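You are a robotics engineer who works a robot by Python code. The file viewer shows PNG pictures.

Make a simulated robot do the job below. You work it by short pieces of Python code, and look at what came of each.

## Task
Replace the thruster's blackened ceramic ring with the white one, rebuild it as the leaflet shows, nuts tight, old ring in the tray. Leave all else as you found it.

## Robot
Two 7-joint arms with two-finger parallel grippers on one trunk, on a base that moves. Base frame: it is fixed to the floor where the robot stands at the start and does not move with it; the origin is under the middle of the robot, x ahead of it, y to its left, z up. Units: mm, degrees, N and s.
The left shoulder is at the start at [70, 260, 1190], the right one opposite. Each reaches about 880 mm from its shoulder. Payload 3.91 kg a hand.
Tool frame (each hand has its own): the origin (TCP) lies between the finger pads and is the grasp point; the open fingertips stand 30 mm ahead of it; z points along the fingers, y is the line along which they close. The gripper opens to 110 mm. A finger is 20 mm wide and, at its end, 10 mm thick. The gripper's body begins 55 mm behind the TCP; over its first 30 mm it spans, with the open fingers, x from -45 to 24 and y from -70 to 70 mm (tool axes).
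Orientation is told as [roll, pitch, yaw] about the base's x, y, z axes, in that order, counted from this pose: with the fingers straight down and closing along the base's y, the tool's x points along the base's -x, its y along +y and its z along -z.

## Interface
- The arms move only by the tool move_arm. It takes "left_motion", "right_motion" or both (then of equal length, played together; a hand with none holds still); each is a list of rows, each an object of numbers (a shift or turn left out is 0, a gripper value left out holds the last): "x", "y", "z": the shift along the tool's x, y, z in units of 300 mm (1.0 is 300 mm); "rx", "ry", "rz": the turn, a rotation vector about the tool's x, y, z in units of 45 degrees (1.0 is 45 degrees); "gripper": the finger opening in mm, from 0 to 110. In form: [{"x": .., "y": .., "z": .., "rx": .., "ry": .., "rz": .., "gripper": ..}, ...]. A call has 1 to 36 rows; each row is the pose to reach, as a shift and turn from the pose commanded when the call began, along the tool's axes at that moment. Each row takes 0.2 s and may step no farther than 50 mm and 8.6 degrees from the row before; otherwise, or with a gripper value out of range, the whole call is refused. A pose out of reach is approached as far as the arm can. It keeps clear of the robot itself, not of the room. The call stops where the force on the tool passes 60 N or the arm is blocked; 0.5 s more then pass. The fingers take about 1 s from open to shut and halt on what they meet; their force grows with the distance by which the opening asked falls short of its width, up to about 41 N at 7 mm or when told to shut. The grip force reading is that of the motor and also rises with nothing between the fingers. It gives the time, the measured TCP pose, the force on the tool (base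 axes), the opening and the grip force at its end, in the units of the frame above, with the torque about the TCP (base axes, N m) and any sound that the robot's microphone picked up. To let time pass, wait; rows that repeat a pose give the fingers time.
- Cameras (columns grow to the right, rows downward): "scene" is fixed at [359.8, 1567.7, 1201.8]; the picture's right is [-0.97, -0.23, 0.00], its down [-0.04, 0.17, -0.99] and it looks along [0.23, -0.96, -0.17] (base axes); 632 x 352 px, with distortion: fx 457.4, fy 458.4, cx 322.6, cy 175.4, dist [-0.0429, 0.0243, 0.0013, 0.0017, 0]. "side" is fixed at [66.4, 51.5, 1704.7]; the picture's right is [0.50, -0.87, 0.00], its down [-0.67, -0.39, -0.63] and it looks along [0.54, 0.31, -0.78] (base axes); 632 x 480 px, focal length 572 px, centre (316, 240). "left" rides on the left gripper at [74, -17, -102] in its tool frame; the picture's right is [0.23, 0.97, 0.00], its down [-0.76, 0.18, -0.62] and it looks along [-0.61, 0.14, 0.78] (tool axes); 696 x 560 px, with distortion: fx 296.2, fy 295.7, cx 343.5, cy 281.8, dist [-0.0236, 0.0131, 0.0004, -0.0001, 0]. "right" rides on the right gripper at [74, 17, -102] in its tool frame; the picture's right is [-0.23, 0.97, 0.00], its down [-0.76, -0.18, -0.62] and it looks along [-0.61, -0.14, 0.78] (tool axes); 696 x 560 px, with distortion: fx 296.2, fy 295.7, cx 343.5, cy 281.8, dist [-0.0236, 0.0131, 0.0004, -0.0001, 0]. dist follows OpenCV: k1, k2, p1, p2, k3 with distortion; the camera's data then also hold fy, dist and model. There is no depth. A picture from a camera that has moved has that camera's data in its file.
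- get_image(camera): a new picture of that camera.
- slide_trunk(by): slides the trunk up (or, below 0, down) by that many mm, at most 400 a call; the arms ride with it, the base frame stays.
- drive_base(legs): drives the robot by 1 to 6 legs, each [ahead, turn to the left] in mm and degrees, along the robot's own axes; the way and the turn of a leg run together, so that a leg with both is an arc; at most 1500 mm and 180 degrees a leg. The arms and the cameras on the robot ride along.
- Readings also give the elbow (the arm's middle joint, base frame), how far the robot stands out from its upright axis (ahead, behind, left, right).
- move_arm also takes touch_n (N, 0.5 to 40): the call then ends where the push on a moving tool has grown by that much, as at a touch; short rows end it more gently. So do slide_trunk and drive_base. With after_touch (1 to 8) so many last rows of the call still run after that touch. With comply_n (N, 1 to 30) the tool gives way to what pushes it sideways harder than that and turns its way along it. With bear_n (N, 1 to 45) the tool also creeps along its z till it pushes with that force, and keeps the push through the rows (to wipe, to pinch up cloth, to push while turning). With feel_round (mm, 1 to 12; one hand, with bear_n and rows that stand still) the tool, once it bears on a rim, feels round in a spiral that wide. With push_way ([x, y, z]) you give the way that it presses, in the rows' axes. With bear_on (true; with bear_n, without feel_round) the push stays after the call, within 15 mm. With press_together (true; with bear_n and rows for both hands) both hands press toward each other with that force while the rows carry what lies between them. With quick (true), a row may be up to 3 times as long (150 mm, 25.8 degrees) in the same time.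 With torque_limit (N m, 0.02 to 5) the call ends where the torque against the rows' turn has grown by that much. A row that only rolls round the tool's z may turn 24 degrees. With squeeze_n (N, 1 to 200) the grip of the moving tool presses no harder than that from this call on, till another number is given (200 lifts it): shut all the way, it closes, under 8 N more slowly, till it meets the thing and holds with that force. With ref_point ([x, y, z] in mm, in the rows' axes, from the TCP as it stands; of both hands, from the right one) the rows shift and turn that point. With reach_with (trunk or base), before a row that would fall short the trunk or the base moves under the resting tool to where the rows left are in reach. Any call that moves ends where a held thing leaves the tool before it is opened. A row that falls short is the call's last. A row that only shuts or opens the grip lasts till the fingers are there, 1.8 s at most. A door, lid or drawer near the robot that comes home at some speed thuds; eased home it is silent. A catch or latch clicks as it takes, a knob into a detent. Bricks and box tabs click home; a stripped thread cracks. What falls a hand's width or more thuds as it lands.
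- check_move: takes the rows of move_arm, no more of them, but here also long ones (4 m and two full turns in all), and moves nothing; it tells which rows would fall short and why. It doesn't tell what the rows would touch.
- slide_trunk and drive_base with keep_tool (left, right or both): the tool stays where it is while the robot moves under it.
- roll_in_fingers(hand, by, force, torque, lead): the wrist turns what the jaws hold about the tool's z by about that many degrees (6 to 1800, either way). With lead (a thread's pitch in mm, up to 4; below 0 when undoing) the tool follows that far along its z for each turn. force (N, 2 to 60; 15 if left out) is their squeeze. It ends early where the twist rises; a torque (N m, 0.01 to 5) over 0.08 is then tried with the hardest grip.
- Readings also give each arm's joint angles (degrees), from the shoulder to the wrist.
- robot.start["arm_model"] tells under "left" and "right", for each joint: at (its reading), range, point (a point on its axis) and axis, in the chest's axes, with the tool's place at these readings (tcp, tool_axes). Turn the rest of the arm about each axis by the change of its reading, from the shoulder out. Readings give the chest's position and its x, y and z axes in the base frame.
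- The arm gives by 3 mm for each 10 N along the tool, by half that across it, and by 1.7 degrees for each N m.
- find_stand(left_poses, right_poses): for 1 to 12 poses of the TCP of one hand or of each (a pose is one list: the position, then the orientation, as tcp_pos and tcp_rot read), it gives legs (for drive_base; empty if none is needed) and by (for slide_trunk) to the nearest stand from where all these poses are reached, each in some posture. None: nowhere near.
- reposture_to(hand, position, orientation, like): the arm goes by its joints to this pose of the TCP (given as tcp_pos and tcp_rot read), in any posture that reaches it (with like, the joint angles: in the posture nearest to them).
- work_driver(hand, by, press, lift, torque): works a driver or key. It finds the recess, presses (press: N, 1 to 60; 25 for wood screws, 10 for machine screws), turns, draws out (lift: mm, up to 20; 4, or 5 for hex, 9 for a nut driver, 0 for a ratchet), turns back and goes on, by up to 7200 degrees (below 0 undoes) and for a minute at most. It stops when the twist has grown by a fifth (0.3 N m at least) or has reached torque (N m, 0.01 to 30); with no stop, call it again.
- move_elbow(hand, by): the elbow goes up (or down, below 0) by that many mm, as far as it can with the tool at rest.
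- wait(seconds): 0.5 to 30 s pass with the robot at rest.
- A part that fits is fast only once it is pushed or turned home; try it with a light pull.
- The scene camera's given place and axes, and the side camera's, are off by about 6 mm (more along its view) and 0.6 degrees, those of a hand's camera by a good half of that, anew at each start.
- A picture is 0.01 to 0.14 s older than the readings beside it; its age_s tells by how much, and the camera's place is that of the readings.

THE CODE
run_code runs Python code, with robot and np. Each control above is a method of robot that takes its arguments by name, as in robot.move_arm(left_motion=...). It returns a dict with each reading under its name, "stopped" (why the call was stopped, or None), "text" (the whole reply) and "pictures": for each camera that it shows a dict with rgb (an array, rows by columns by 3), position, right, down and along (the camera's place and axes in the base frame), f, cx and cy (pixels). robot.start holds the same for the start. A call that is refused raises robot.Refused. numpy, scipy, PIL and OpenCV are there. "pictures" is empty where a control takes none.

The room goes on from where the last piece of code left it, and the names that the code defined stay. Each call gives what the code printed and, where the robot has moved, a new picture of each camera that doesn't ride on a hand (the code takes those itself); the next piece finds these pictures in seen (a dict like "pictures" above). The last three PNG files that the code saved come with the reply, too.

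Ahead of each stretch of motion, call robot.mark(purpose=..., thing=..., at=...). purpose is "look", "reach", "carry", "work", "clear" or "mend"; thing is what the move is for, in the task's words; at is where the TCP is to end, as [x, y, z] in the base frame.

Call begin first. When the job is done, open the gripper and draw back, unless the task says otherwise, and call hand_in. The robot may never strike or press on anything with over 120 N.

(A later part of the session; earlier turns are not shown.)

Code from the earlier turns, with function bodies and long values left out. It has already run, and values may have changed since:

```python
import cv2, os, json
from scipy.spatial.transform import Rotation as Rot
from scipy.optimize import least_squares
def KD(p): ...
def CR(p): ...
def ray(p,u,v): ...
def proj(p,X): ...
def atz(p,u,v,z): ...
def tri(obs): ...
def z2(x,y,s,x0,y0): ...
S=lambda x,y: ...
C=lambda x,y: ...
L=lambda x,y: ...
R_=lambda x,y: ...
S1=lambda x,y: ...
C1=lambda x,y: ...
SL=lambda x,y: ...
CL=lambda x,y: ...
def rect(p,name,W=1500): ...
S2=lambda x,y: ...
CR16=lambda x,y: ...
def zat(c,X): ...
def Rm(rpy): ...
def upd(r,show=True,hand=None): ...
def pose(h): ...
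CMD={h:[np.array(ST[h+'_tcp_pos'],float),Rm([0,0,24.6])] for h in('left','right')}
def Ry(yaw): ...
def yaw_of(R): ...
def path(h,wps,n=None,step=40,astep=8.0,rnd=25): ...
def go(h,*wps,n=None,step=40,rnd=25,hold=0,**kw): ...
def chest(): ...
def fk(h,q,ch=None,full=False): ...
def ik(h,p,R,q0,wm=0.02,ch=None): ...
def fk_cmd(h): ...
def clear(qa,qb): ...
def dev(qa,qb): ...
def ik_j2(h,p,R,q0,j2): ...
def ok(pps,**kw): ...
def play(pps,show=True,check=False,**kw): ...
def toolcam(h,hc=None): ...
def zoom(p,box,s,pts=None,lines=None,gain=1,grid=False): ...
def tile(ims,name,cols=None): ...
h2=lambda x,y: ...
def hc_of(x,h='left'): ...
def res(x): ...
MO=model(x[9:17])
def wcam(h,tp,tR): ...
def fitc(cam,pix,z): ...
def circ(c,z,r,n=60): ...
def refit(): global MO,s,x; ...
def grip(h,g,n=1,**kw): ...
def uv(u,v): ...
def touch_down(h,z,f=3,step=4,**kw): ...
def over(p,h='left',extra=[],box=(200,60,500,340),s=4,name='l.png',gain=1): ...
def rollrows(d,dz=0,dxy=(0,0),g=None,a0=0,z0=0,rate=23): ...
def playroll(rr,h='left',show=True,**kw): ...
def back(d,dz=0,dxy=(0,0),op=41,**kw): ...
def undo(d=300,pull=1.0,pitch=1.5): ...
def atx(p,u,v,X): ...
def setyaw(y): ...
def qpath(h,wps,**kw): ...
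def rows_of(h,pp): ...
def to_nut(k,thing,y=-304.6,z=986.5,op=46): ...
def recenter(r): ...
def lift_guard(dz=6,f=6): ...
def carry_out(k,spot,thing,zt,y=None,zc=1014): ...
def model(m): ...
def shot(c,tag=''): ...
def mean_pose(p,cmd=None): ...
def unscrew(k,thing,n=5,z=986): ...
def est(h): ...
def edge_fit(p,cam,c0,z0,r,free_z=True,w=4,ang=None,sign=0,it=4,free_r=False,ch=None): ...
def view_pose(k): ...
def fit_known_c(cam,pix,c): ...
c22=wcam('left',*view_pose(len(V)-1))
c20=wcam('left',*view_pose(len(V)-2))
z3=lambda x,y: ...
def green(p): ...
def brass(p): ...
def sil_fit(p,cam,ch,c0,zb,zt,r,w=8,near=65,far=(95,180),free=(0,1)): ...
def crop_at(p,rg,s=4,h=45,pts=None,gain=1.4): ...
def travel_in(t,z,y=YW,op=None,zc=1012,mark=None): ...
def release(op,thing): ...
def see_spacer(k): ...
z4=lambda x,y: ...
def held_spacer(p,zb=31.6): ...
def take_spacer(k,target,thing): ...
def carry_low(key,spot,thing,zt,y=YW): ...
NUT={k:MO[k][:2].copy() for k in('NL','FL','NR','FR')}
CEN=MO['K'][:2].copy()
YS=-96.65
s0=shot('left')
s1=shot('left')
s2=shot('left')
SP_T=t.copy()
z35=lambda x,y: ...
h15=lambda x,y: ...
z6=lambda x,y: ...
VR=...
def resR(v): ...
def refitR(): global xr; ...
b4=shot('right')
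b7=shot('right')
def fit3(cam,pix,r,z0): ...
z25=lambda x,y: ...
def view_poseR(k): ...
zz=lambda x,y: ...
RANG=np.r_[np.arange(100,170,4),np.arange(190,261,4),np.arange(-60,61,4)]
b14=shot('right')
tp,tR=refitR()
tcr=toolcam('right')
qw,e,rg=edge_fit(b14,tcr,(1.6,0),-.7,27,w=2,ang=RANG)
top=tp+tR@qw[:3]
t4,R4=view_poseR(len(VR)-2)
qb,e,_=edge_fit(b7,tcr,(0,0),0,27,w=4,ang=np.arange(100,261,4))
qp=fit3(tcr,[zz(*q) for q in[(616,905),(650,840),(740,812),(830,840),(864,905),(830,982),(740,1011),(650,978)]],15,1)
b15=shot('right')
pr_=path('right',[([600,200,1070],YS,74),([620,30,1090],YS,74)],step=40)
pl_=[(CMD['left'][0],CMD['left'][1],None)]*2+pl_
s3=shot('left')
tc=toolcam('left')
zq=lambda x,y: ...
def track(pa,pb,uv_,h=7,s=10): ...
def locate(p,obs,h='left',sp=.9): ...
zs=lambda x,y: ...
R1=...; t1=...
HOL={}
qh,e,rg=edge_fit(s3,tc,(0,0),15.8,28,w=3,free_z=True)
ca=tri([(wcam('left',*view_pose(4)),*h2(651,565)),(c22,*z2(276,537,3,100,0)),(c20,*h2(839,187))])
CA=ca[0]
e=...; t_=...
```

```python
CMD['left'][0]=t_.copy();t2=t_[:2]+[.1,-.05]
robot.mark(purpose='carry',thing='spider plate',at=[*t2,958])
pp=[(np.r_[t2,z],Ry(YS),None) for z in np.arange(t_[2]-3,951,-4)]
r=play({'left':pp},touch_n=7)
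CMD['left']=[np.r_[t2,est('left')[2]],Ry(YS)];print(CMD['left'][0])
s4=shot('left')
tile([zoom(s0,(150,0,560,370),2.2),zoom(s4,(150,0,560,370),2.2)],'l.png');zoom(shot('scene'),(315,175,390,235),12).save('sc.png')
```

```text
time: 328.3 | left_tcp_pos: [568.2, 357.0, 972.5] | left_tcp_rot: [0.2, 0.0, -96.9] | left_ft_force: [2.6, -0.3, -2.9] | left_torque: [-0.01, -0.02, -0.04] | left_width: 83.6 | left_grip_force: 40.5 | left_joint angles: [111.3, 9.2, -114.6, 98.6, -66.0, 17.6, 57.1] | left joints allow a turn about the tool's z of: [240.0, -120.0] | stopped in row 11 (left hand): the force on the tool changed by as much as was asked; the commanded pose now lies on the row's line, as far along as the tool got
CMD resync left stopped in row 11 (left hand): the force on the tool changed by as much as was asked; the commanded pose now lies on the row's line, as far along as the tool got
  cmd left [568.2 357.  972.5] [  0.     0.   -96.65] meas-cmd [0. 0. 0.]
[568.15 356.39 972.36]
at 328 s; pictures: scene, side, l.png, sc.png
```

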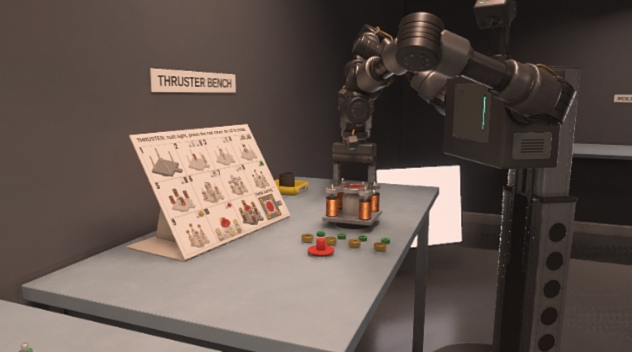

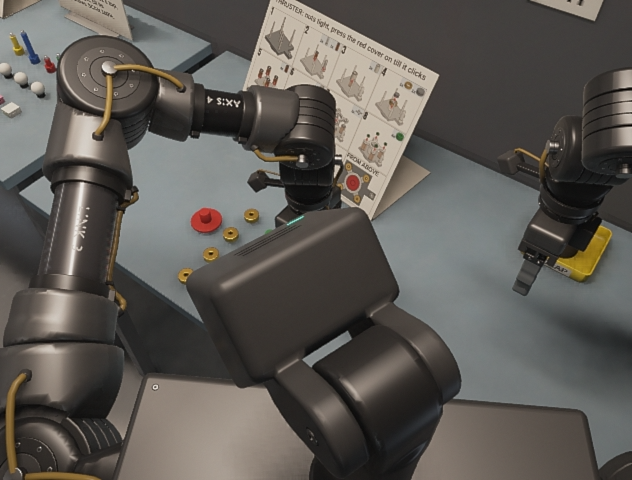

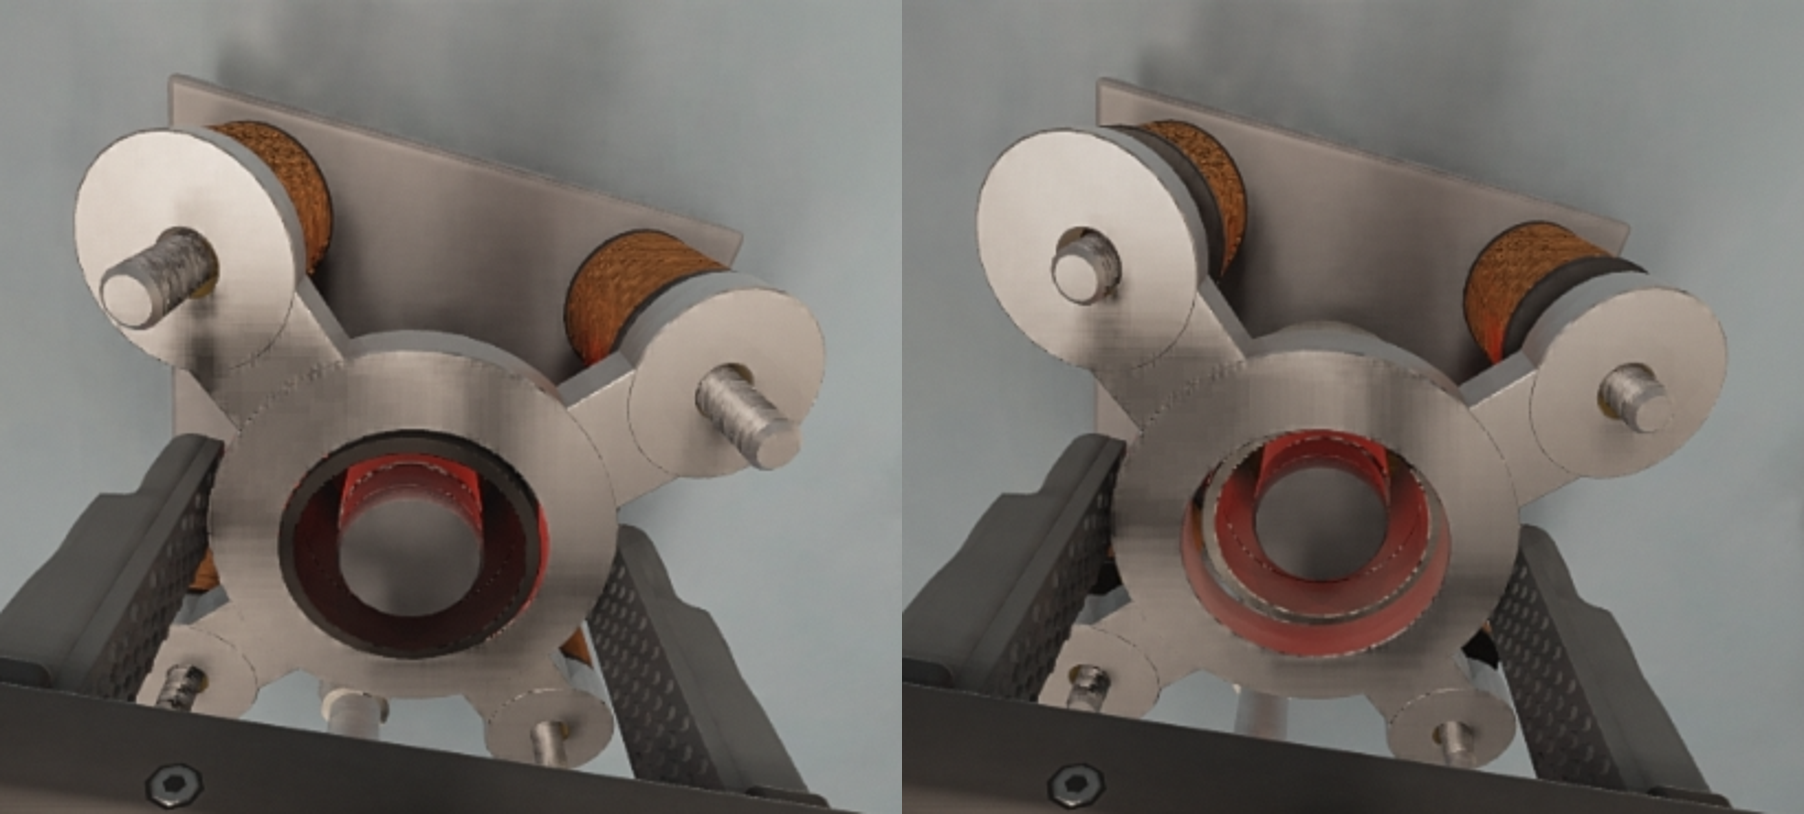

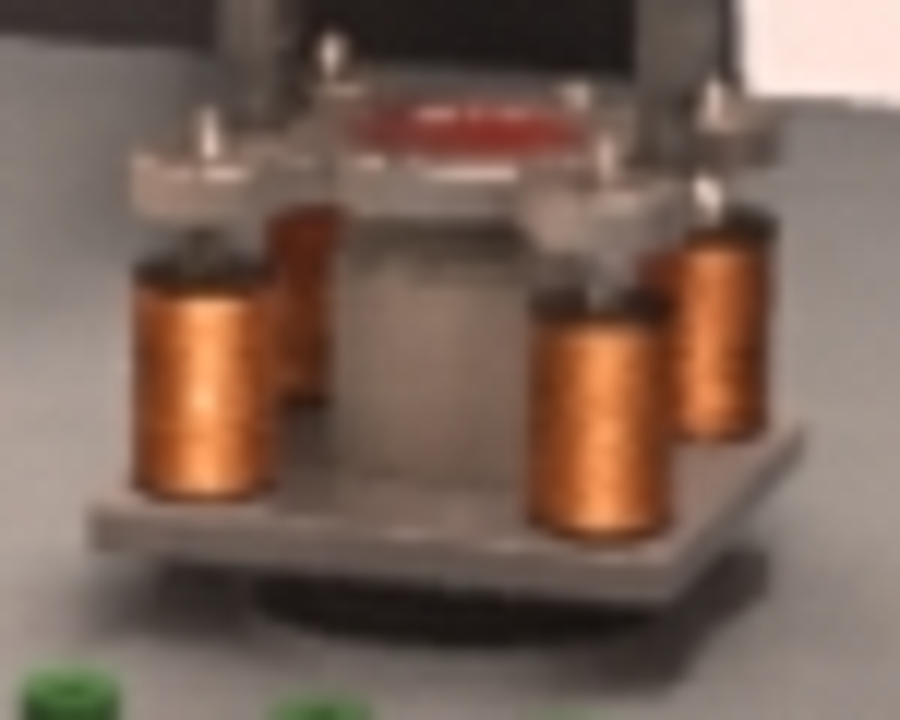

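```python
zs=lambda x,y:z2(x-902,y,2.2,150,0)
t4_,R4_,e=locate(s4,[(MO['NL'],zs(1075,276)),(MO['FL'],zs(1654,413)),(MO['FR'],zs(1460,758)),(MO['cNL'],zs(1099,80)),(MO['cFL'],zs(1630,225))]);print(t4_,yaw_of(R4_),e)
print('holes-rods',[((t4_+R4_@HOL[k][:3])[:2]-NUT[k]).round(2).tolist() for k in HOL])
zt=t4_[2]-944.6
red=lambda p:(p['rgb'][...,0].astype(float)-p['rgb'][...,1])/(p['rgb'].sum(2)+10.)
qr,e,rg=edge_fit(s4,tc,(0,1),zt,24,w=3,free_z=False,ang=np.arange(50,311,4),ch=red(s4),sign=-1);print('ring inner',qr,e,(t4_+R4_@qr[:3])[:2]-CEN)
qp,e,rg2=edge_fit(s4,tc,(0,0),t4_[2]-943.5,15,w=3,free_z=False,ang=np.arange(70,291,4),ch=red(s4),sign=1);print('pole',qp,e,(t4_+R4_@qp[:3])[:2]-CEN)
hb=proj(tc,circ((0.15,0),28.8,28))
crop_at(s4,np.r_[rg,rg2,hb],7,75,gain=1.3).save('l.png')
```

```text
[566.93 356.14 972.51] [  0.22  -0.15 -97.01] [ 0.64 -0.09 -0.77 -0.78  0.33  1.73  0.16 -0.64 -0.49  0.39]
holes-rods [[-1.22, -0.29], [-0.97, -0.13], [-1.48, -0.52], [-1.07, -0.11]]
ring inner [-0.77  1.5  27.91 24.  ] 0.20024586797925287 [ 0.45 -1.22]
pole [-0.28  0.91 29.01 15.  ] 0.25297155399008786 [-0.07 -0.67]
at 328 s; pictures: l.png
```

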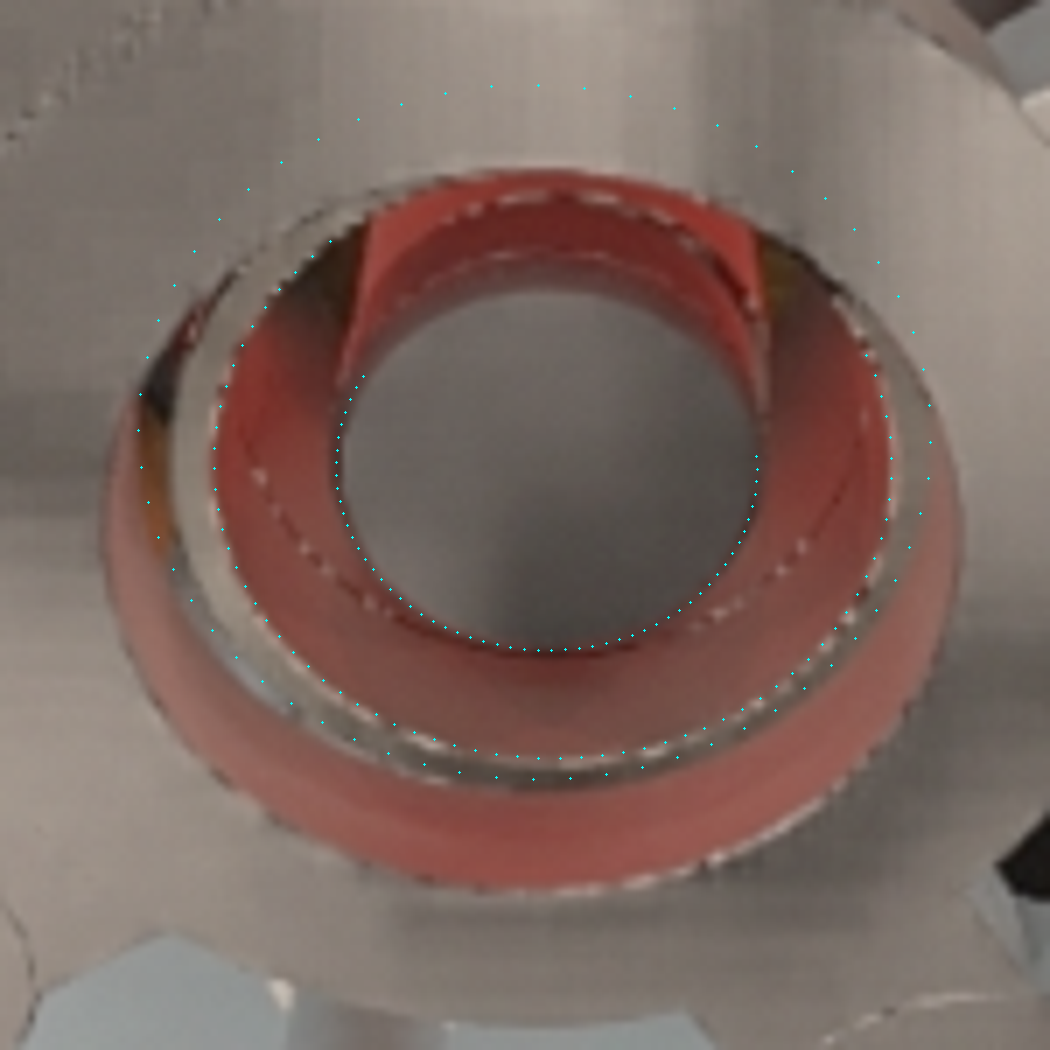

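```python
CMD['left'][0]=t4_.copy();t2=t4_[:2]+(R4_@np.array([-.3,1.75,0]))[:2]
pp=[(np.r_[t2,t4_[2]+.8],Ry(YS),None)]*2+[(np.r_[t2,z],Ry(YS),None) for z in np.arange(t4_[2]-2,951,-3)]
r=play({'left':pp},touch_n=7)
CMD['left']=[np.r_[t2,est('left')[2]],Ry(YS)];print(CMD['left'][0])
s5=shot('left')
tile([zoom(s0,(150,0,560,370),2.2),zoom(s5,(150,0,560,370),2.2)],'l.png');zoom(shot('scene'),(315,175,390,235),12).save('sc.png')
```

```text
time: 329.7 | left_tcp_pos: [568.9, 356.8, 973.0] | left_tcp_rot: [0.1, -0.1, -96.9] | left_ft_force: [-0.1, -0.7, -2.8] | left_torque: [-0.01, 0.02, -0.03] | left_width: 83.6 | left_grip_force: 40.6 | left_joint angles: [111.2, 9.0, -114.6, 97.9, -66.2, 17.9, 56.6] | left joints allow a turn about the tool's z of: [240.0, -120.0] | stopped in row 4 (left hand): the force on the tool changed by as much as was asked; the commanded pose now lies on the row's line, as far along as the tool got
CMD resync left stopped in row 4 (left hand): the force on the tool changed by as much as was asked; the commanded pose now lies on the row's line, as far along as the tool got
  cmd left [568.9 356.8 973. ] [  0.     0.   -96.65] meas-cmd [0. 0. 0.]
[568.63 355.63 972.52]
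at 330 s; pictures: scene, side, l.png, sc.png
```

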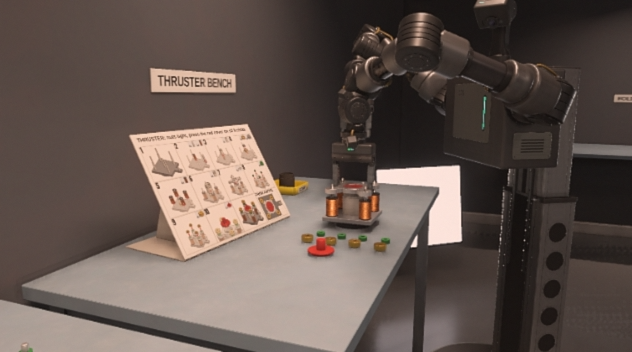

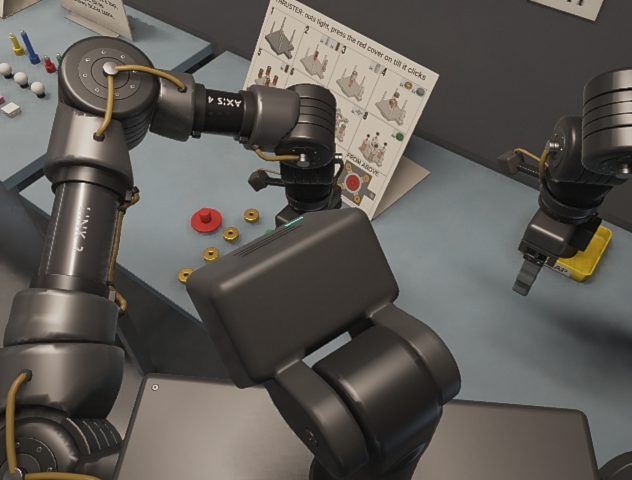

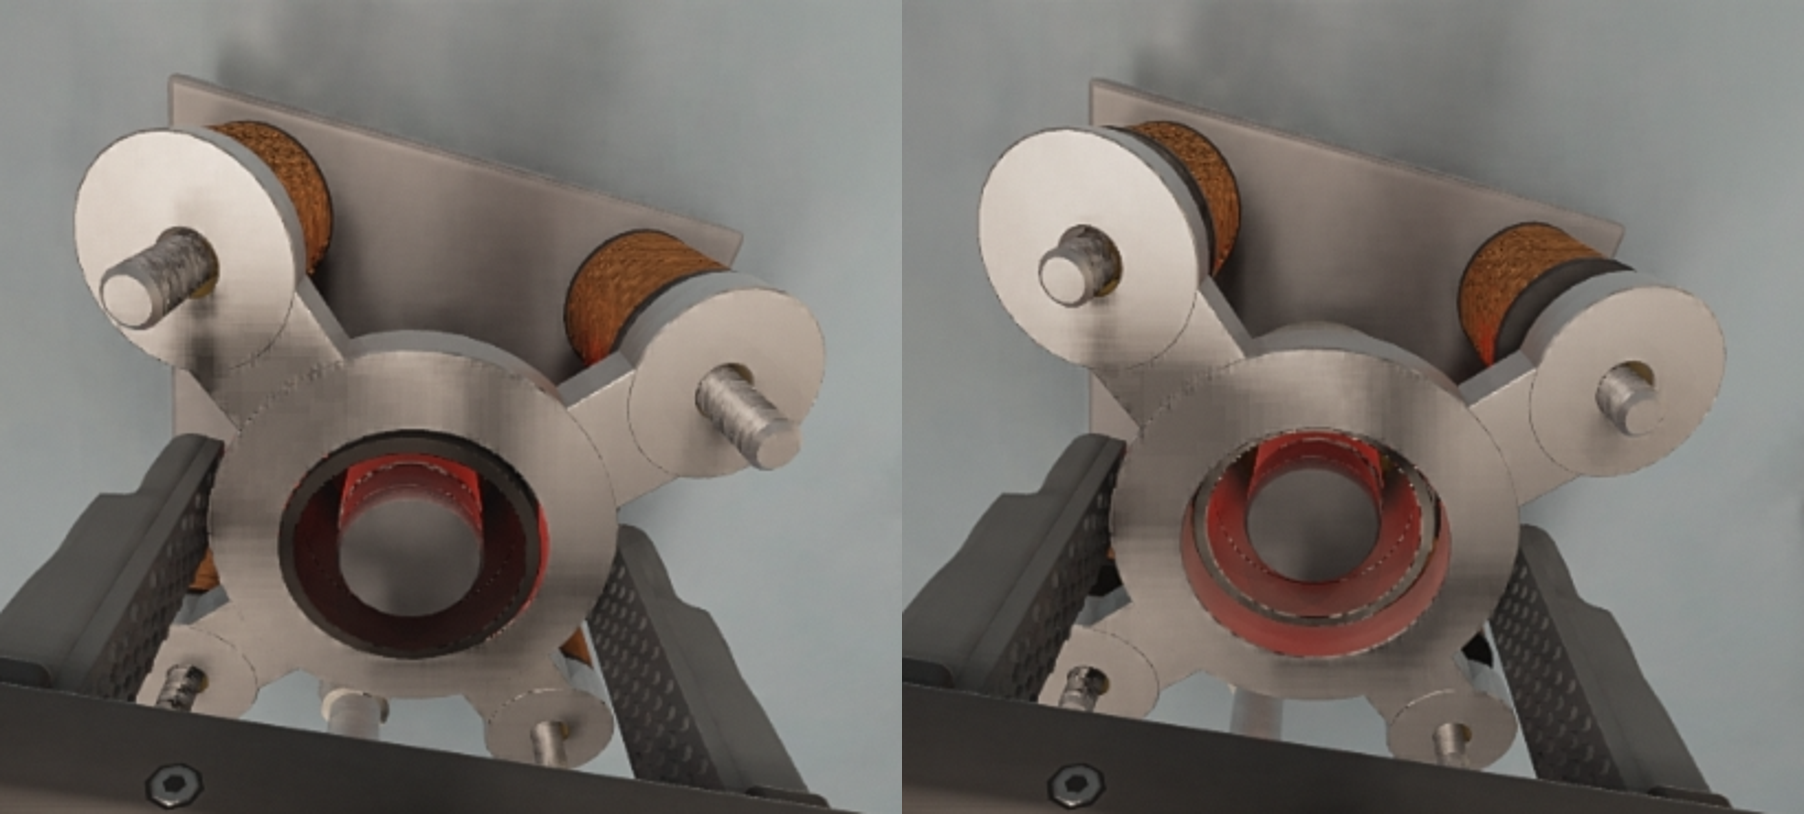

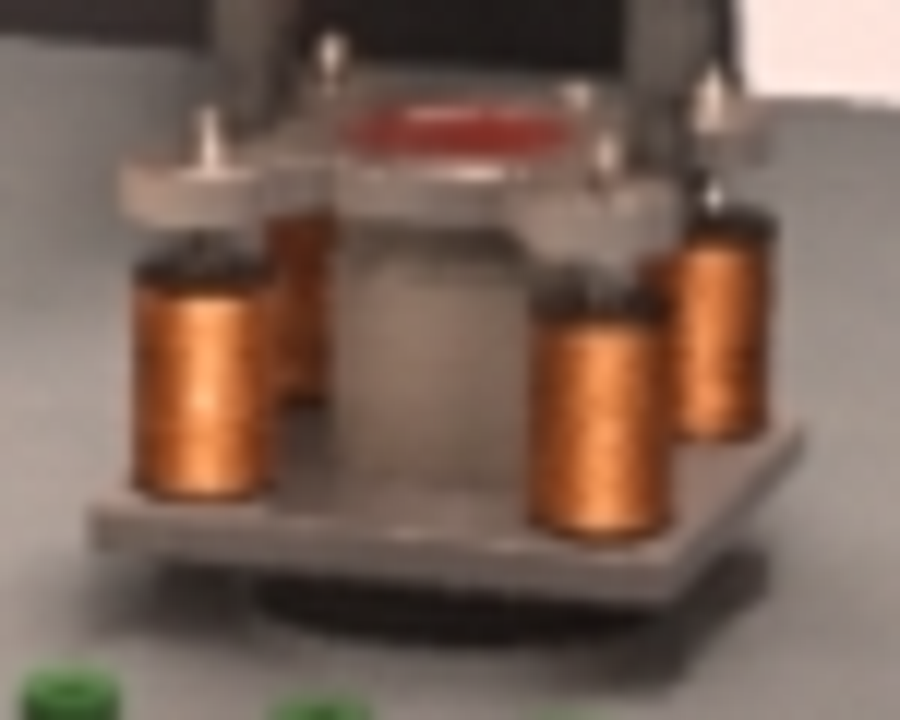

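```python
t5,R5,e=locate(s5,[(MO['NL'],zs(1063,280)),(MO['FL'],zs(1642,416)),(MO['cNL'],zs(1091,81)),(MO['cFL'],zs(1624,226))]);print(t5,yaw_of(R5),e)
for k in HOL:
    for p in(s3,s5):
        q,e,rg=edge_fit(p,tc,HOL[k],15.5,17,free_z=True,w=2);print(k,q,round(e,2),end=' | ')
    print()
qr,e,rg=edge_fit(s5,tc,(0,0),t5[2]-944.6,24,w=3,free_z=False,ang=np.arange(50,311,4),ch=red(s5),sign=-1);print('ring inner',qr,e,(t5+R5@qr[:3])[:2]-CEN)
qp,e,rg2=edge_fit(s5,tc,(0,0),t5[2]-943.5,15,w=3,free_z=False,ang=np.arange(70,291,4),ch=red(s5),sign=1);print('pole',qp,e,(t5+R5@qp[:3])[:2]-CEN)
crop_at(s5,rg,9,72,gain=1.4).save('l.png')
# the ring as the right camera saw it after letting go
zb=lambda x,y:z2(x,y,2.5,170,0)
tb,Rb,e=locate(b15,[(MO['NL'],zb(158,349)),(MO['FL'],zb(616,230)),(MO['NR'],zb(307,694)),(MO['cNL'],zb(155,218)),(MO['cFL'],zb(624,82)),(CA,zb(497,754))],h='right');print(e)
cb=wcam('right',tb,Rb)
for fz in(False,True):
    q,e,_=edge_fit(b15,cb,CEN,944.6,24,free_z=fz,w=2,ch=red(b15),sign=-1);q2,e2,_=edge_fit(b15,cb,CEN,943.5,15,free_z=fz,w=2,ch=red(b15),sign=1,ang=np.arange(150,391,4));print(q[:2]-CEN,q[2],e,q2[:2]-CEN,q2[2],e2)
```

```text
[568.76 356.7  971.73] [  0.11  -0.17 -97.02] [-0.14 -0.16  0.24 -0.31  0.19 -0.15 -0.35  0.91]
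NL [ 45.98 -47.16  16.56  17.  ] 0.13 | NL [ 46.15 -46.94  16.77  17.  ] 0.12 | 
FL [46.53 46.7  16.16 17.  ] 0.24 | FL [46.64 46.9  17.06 17.  ] 0.33 | 
NR [-46.73 -46.39  15.65  17.  ] 0.47 | NR [-45.78 -46.33  14.17  17.  ] 0.48 | 
FR [-44.86  46.1   14.79  17.  ] 0.26 | FR [-44.51  45.96  13.68  17.  ] 0.25 | 
ring inner [-1.13 -0.22 27.13 24.  ] 0.265937324577215 [ 0.48 -0.82]
pole [-0.5  -0.92 28.23 15.  ] 0.26433569568874005 [-0.14 -0.11]
[ 0.54  0.06 -0.76  0.    0.11  0.35  0.04 -0.27  0.01 -0.44  0.14  0.39]
[ 0.41 -0.94] 944.6 0.752297326637778 [-0.44 -0.16] 943.5 0.13306233803990303
[-0.27 -2.26] 940.3320149267205 0.1212728026696467 [0.19 1.77] 947.7539803642521 0.12351246910135436
at 330 s; pictures: l.png
```

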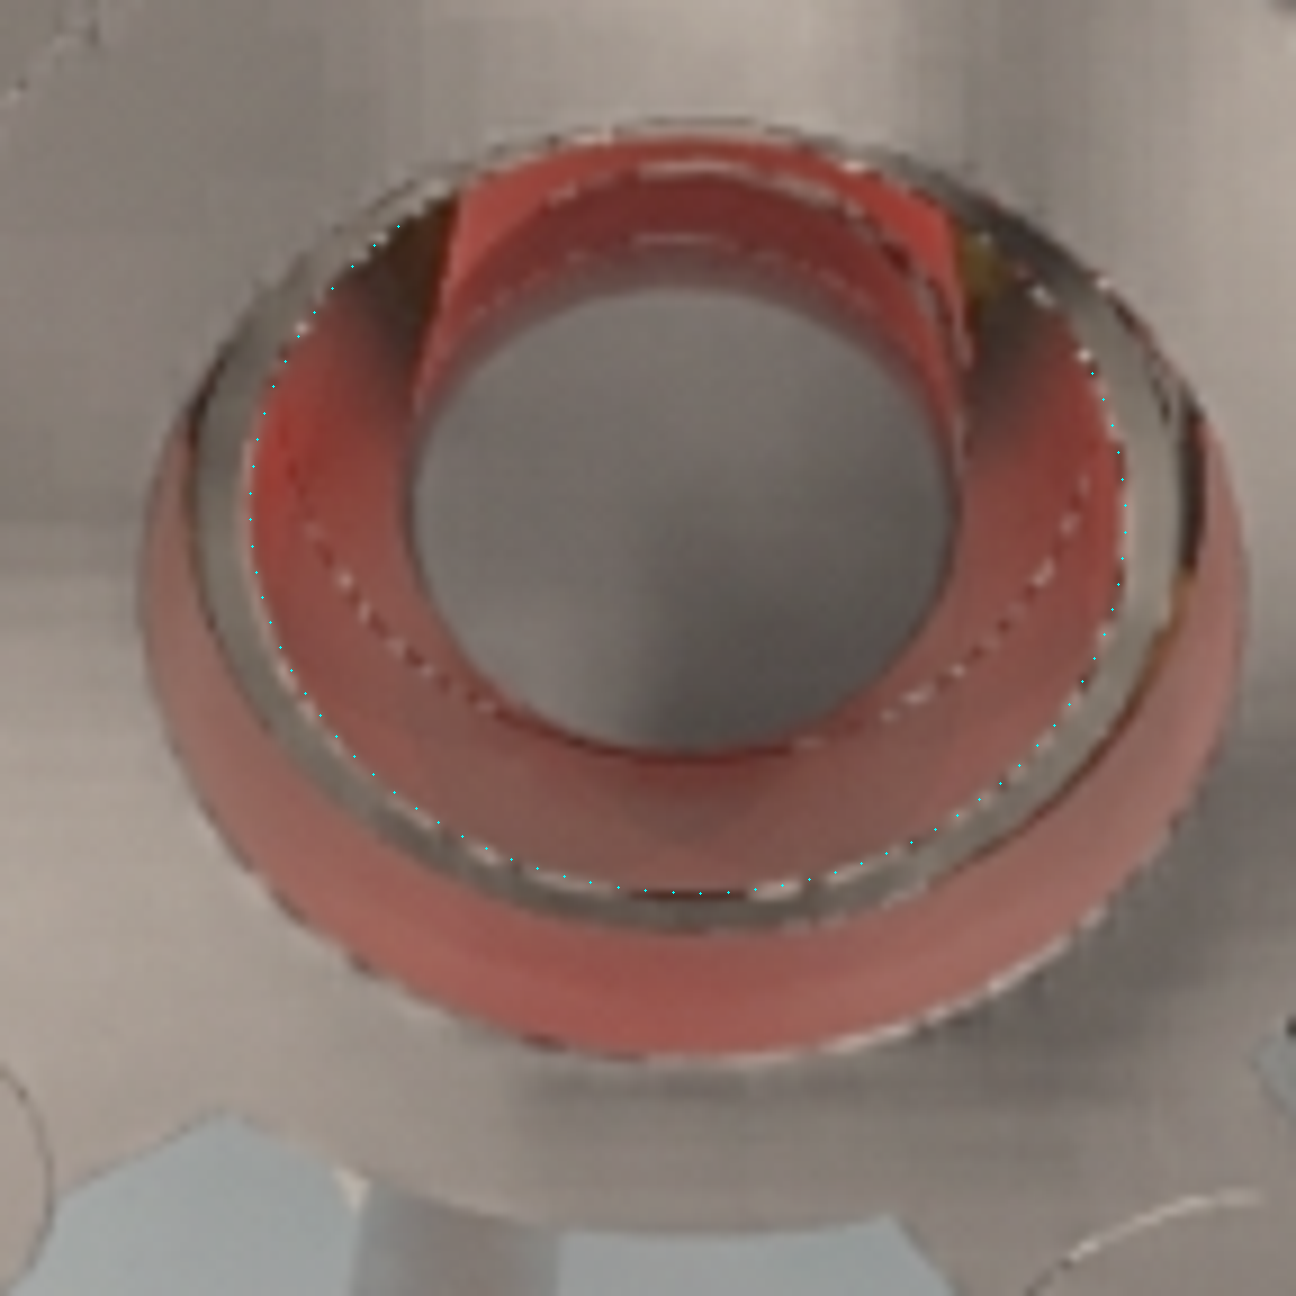

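```python
CMD['left'][0]=t5.copy();t2=t5[:2]+(R5@np.array([-1.3,-.3,0]))[:2]
pp=[(np.r_[t2,t5[2]+.5],Ry(YS),None)]*2+[(np.r_[t2,z],Ry(YS),None) for z in np.arange(t5[2]-2,951,-3)]
r=play({'left':pp},touch_n=7)
CMD['left']=[np.r_[t2,est('left')[2]],Ry(YS)];print(CMD['left'][0])
s6=shot('left')
tile([zoom(s0,(150,0,560,370),2.2),zoom(s6,(150,0,560,370),2.2)],'l.png');zoom(shot('scene'),(315,175,390,235),12).save('sc.png')
```

```text
time: 331.2 | left_tcp_pos: [569.6, 356.2, 973.3] | left_tcp_rot: [0.1, -0.1, -96.9] | left_ft_force: [-0.5, 0.3, -2.6] | left_torque: [0.0, 0.01, 0.05] | left_width: 83.6 | left_grip_force: 40.8 | left_joint angles: [111.1, 8.9, -114.4, 98.0, -66.3, 17.7, 56.8] | left joints allow a turn about the tool's z of: [240.0, -120.0] | stopped in row 5 (left hand): the force on the tool changed by as much as was asked; the commanded pose now lies on the row's line, as far along as the tool got
CMD resync left stopped in row 5 (left hand): the force on the tool changed by as much as was asked; the commanded pose now lies on the row's line, as far along as the tool got
  cmd left [569.6 356.2 973.3] [  0.     0.   -96.65] meas-cmd [0. 0. 0.]
[568.3  355.44 972.66]
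at 331 s; pictures: scene, side, l.png, sc.png
```

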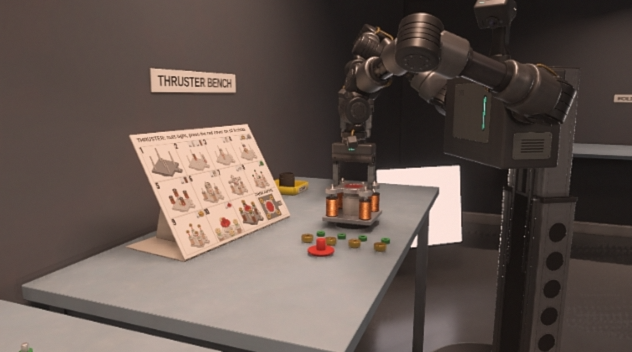

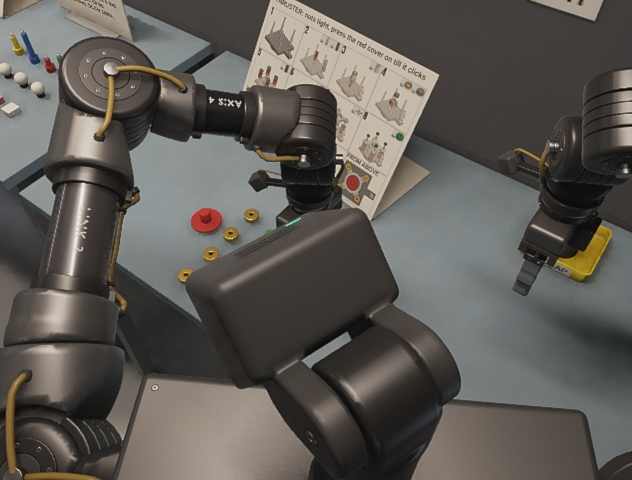

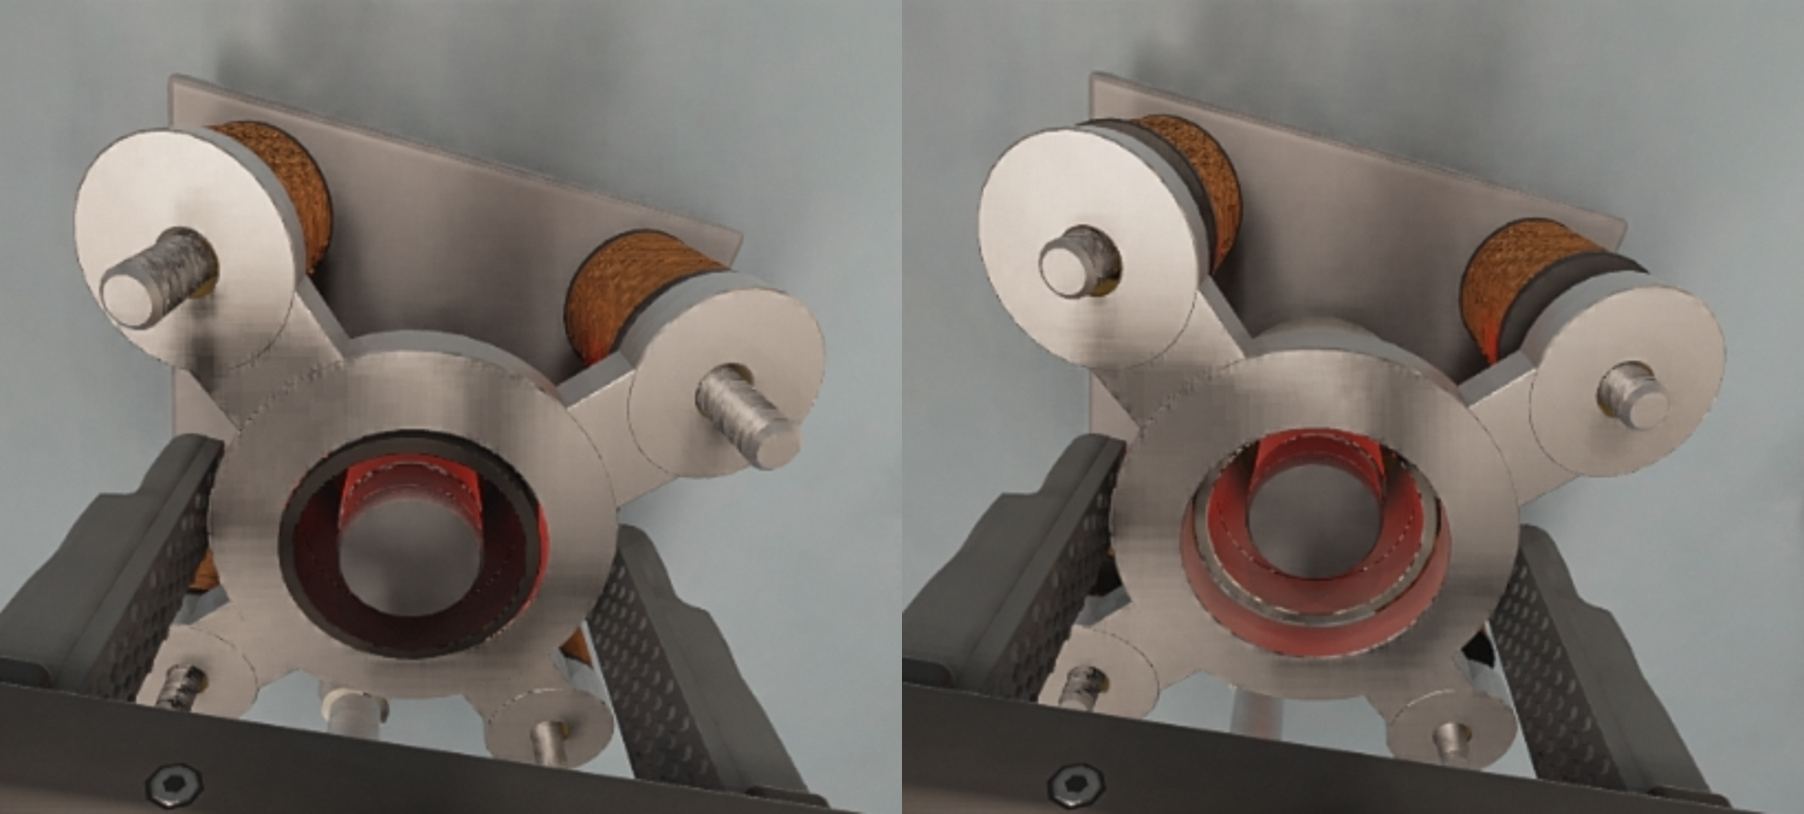

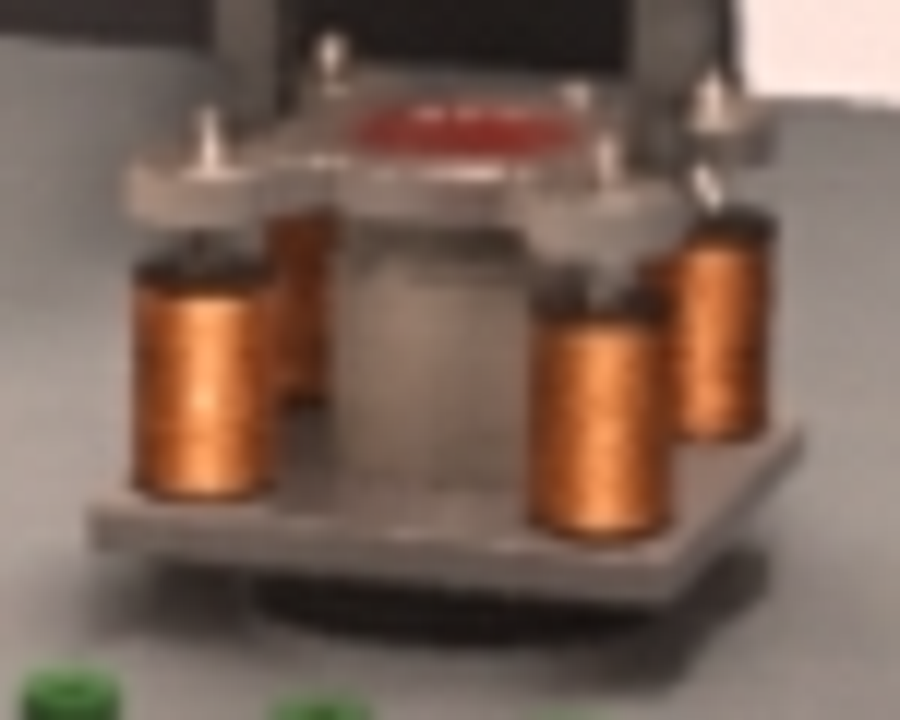

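```python
t6,R6,e=locate(s6,[(MO['NL'],zs(1063,270)),(MO['FL'],zs(1649,409)),(MO['cNL'],zs(1091,74)),(MO['cFL'],zs(1627,221))]);print(t6,yaw_of(R6),e)
qr,e,rg=edge_fit(s6,tc,(0,0),t6[2]-944.6,24,w=3,free_z=False,ang=np.arange(50,311,4),ch=red(s6),sign=-1);print('ring inner',qr,e,(t6+R6@qr[:3])[:2]-CEN)
qh,e,_=edge_fit(s6,tc,(0,0),15.3,28,w=2,free_z=False,free_r=True);print('hub hole top',qh,e)
crop_at(s6,rg,9,72,gain=1.4).save('l.png')
```

```text
[568.39 355.3  971.25] [  0.15  -0.1  -97.02] [-0.1   0.04 -0.02 -0.33  0.21 -0.26 -0.09  0.69]
ring inner [ 0.44 -0.18 26.65 24.  ] 0.30906476060341626 [ 0.36 -0.63]
hub hole top [-0.03 -0.03 15.3  28.34] 0.2486403225802326
at 331 s; pictures: l.png
```

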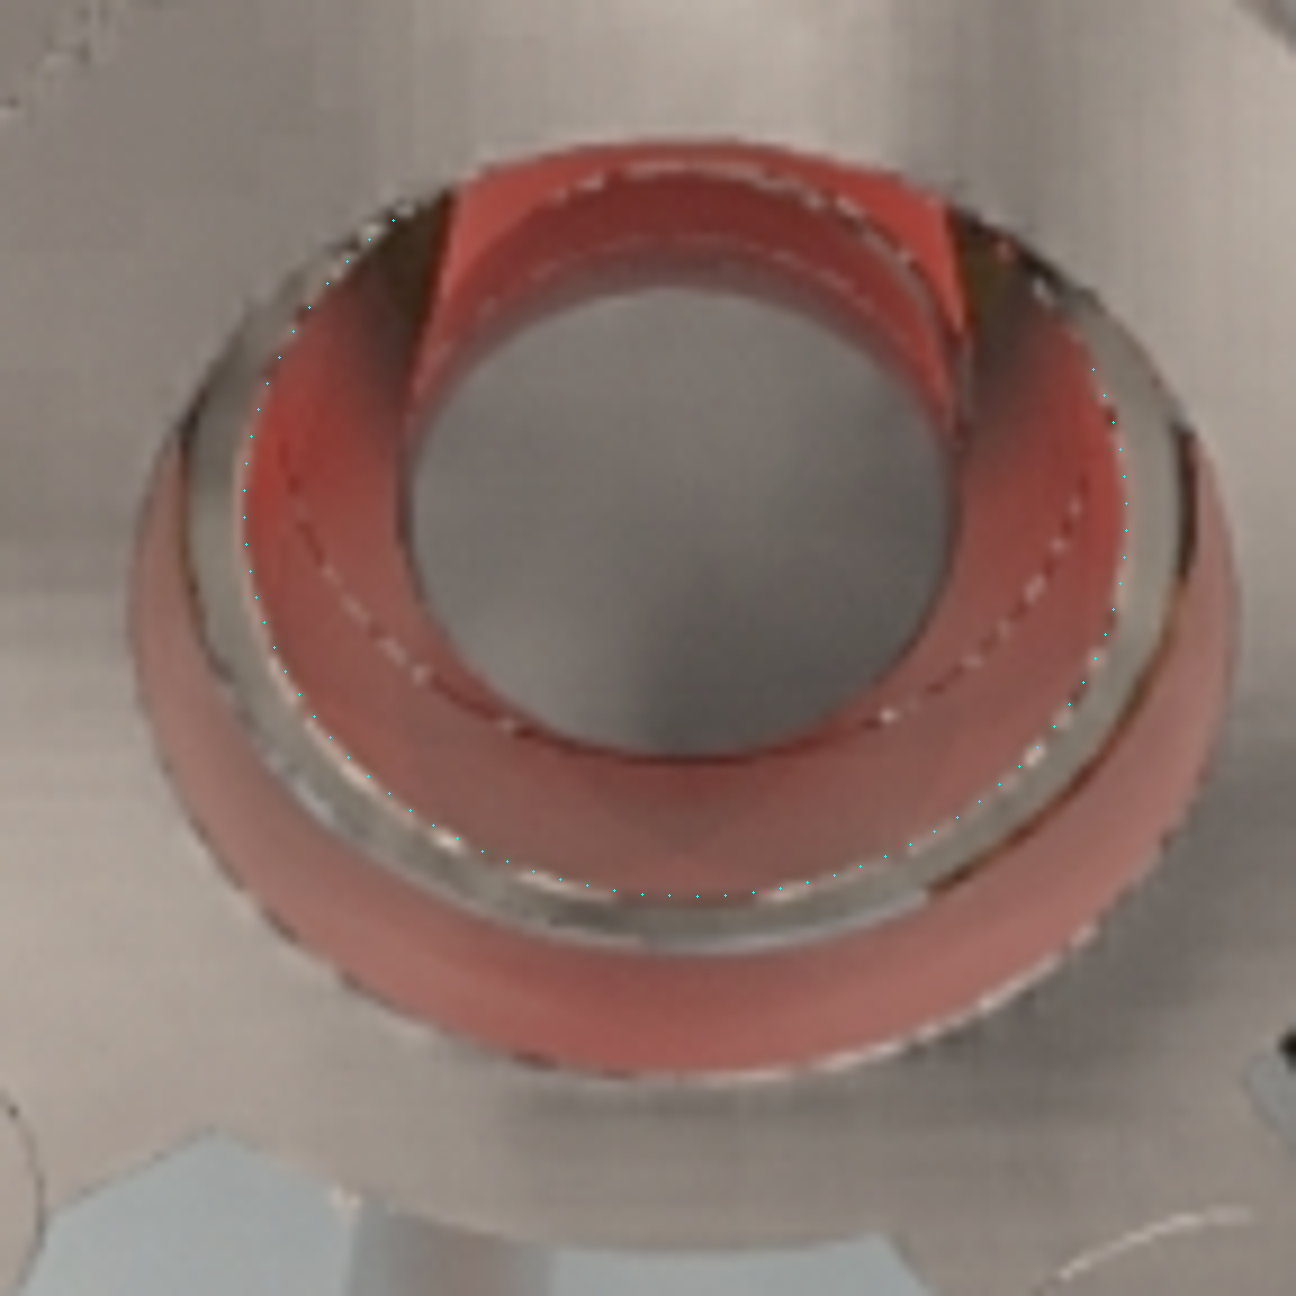

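```python
CMD['left'][0]=t6.copy()
robot.mark(purpose='work',thing='spider plate',at=[*t6[:2],960])
r=upd(robot.move_arm(left_motion=[{}]*4,bear_n=8,feel_round=1.5),hand='left')
CMD['left']=[est('left'),Ry(YS)];print(CMD['left'][0])
s7=shot('left')
tile([zoom(s0,(150,0,560,370),2.2),zoom(s7,(150,0,560,370),2.2)],'l.png');zoom(shot('scene'),(315,175,390,235),12).save('sc.png')
```

```text
time: 348.9 | left_tcp_pos: [569.1, 356.5, 956.1] | left_tcp_rot: [0.3, 0.0, -96.5] | left_ft_force: [1.0, 1.9, 4.8] | left_mean force: [-0.35, 1.65, 4.72] | left_torque: [0.22, 0.36, -0.08] | left_width: 83.6 | left_grip_force: 41.0 | left_joint angles: [108.2, 9.1, -113.1, 97.6, -67.6, 15.1, 56.8] | left joints allow a turn about the tool's z of: [240.0, -120.0] | the left tool went since the first touch: [-0.2, -0.5, -2.4]
[568.72 355.05 956.2 ]
at 349 s; pictures: scene, side, l.png, sc.png
```

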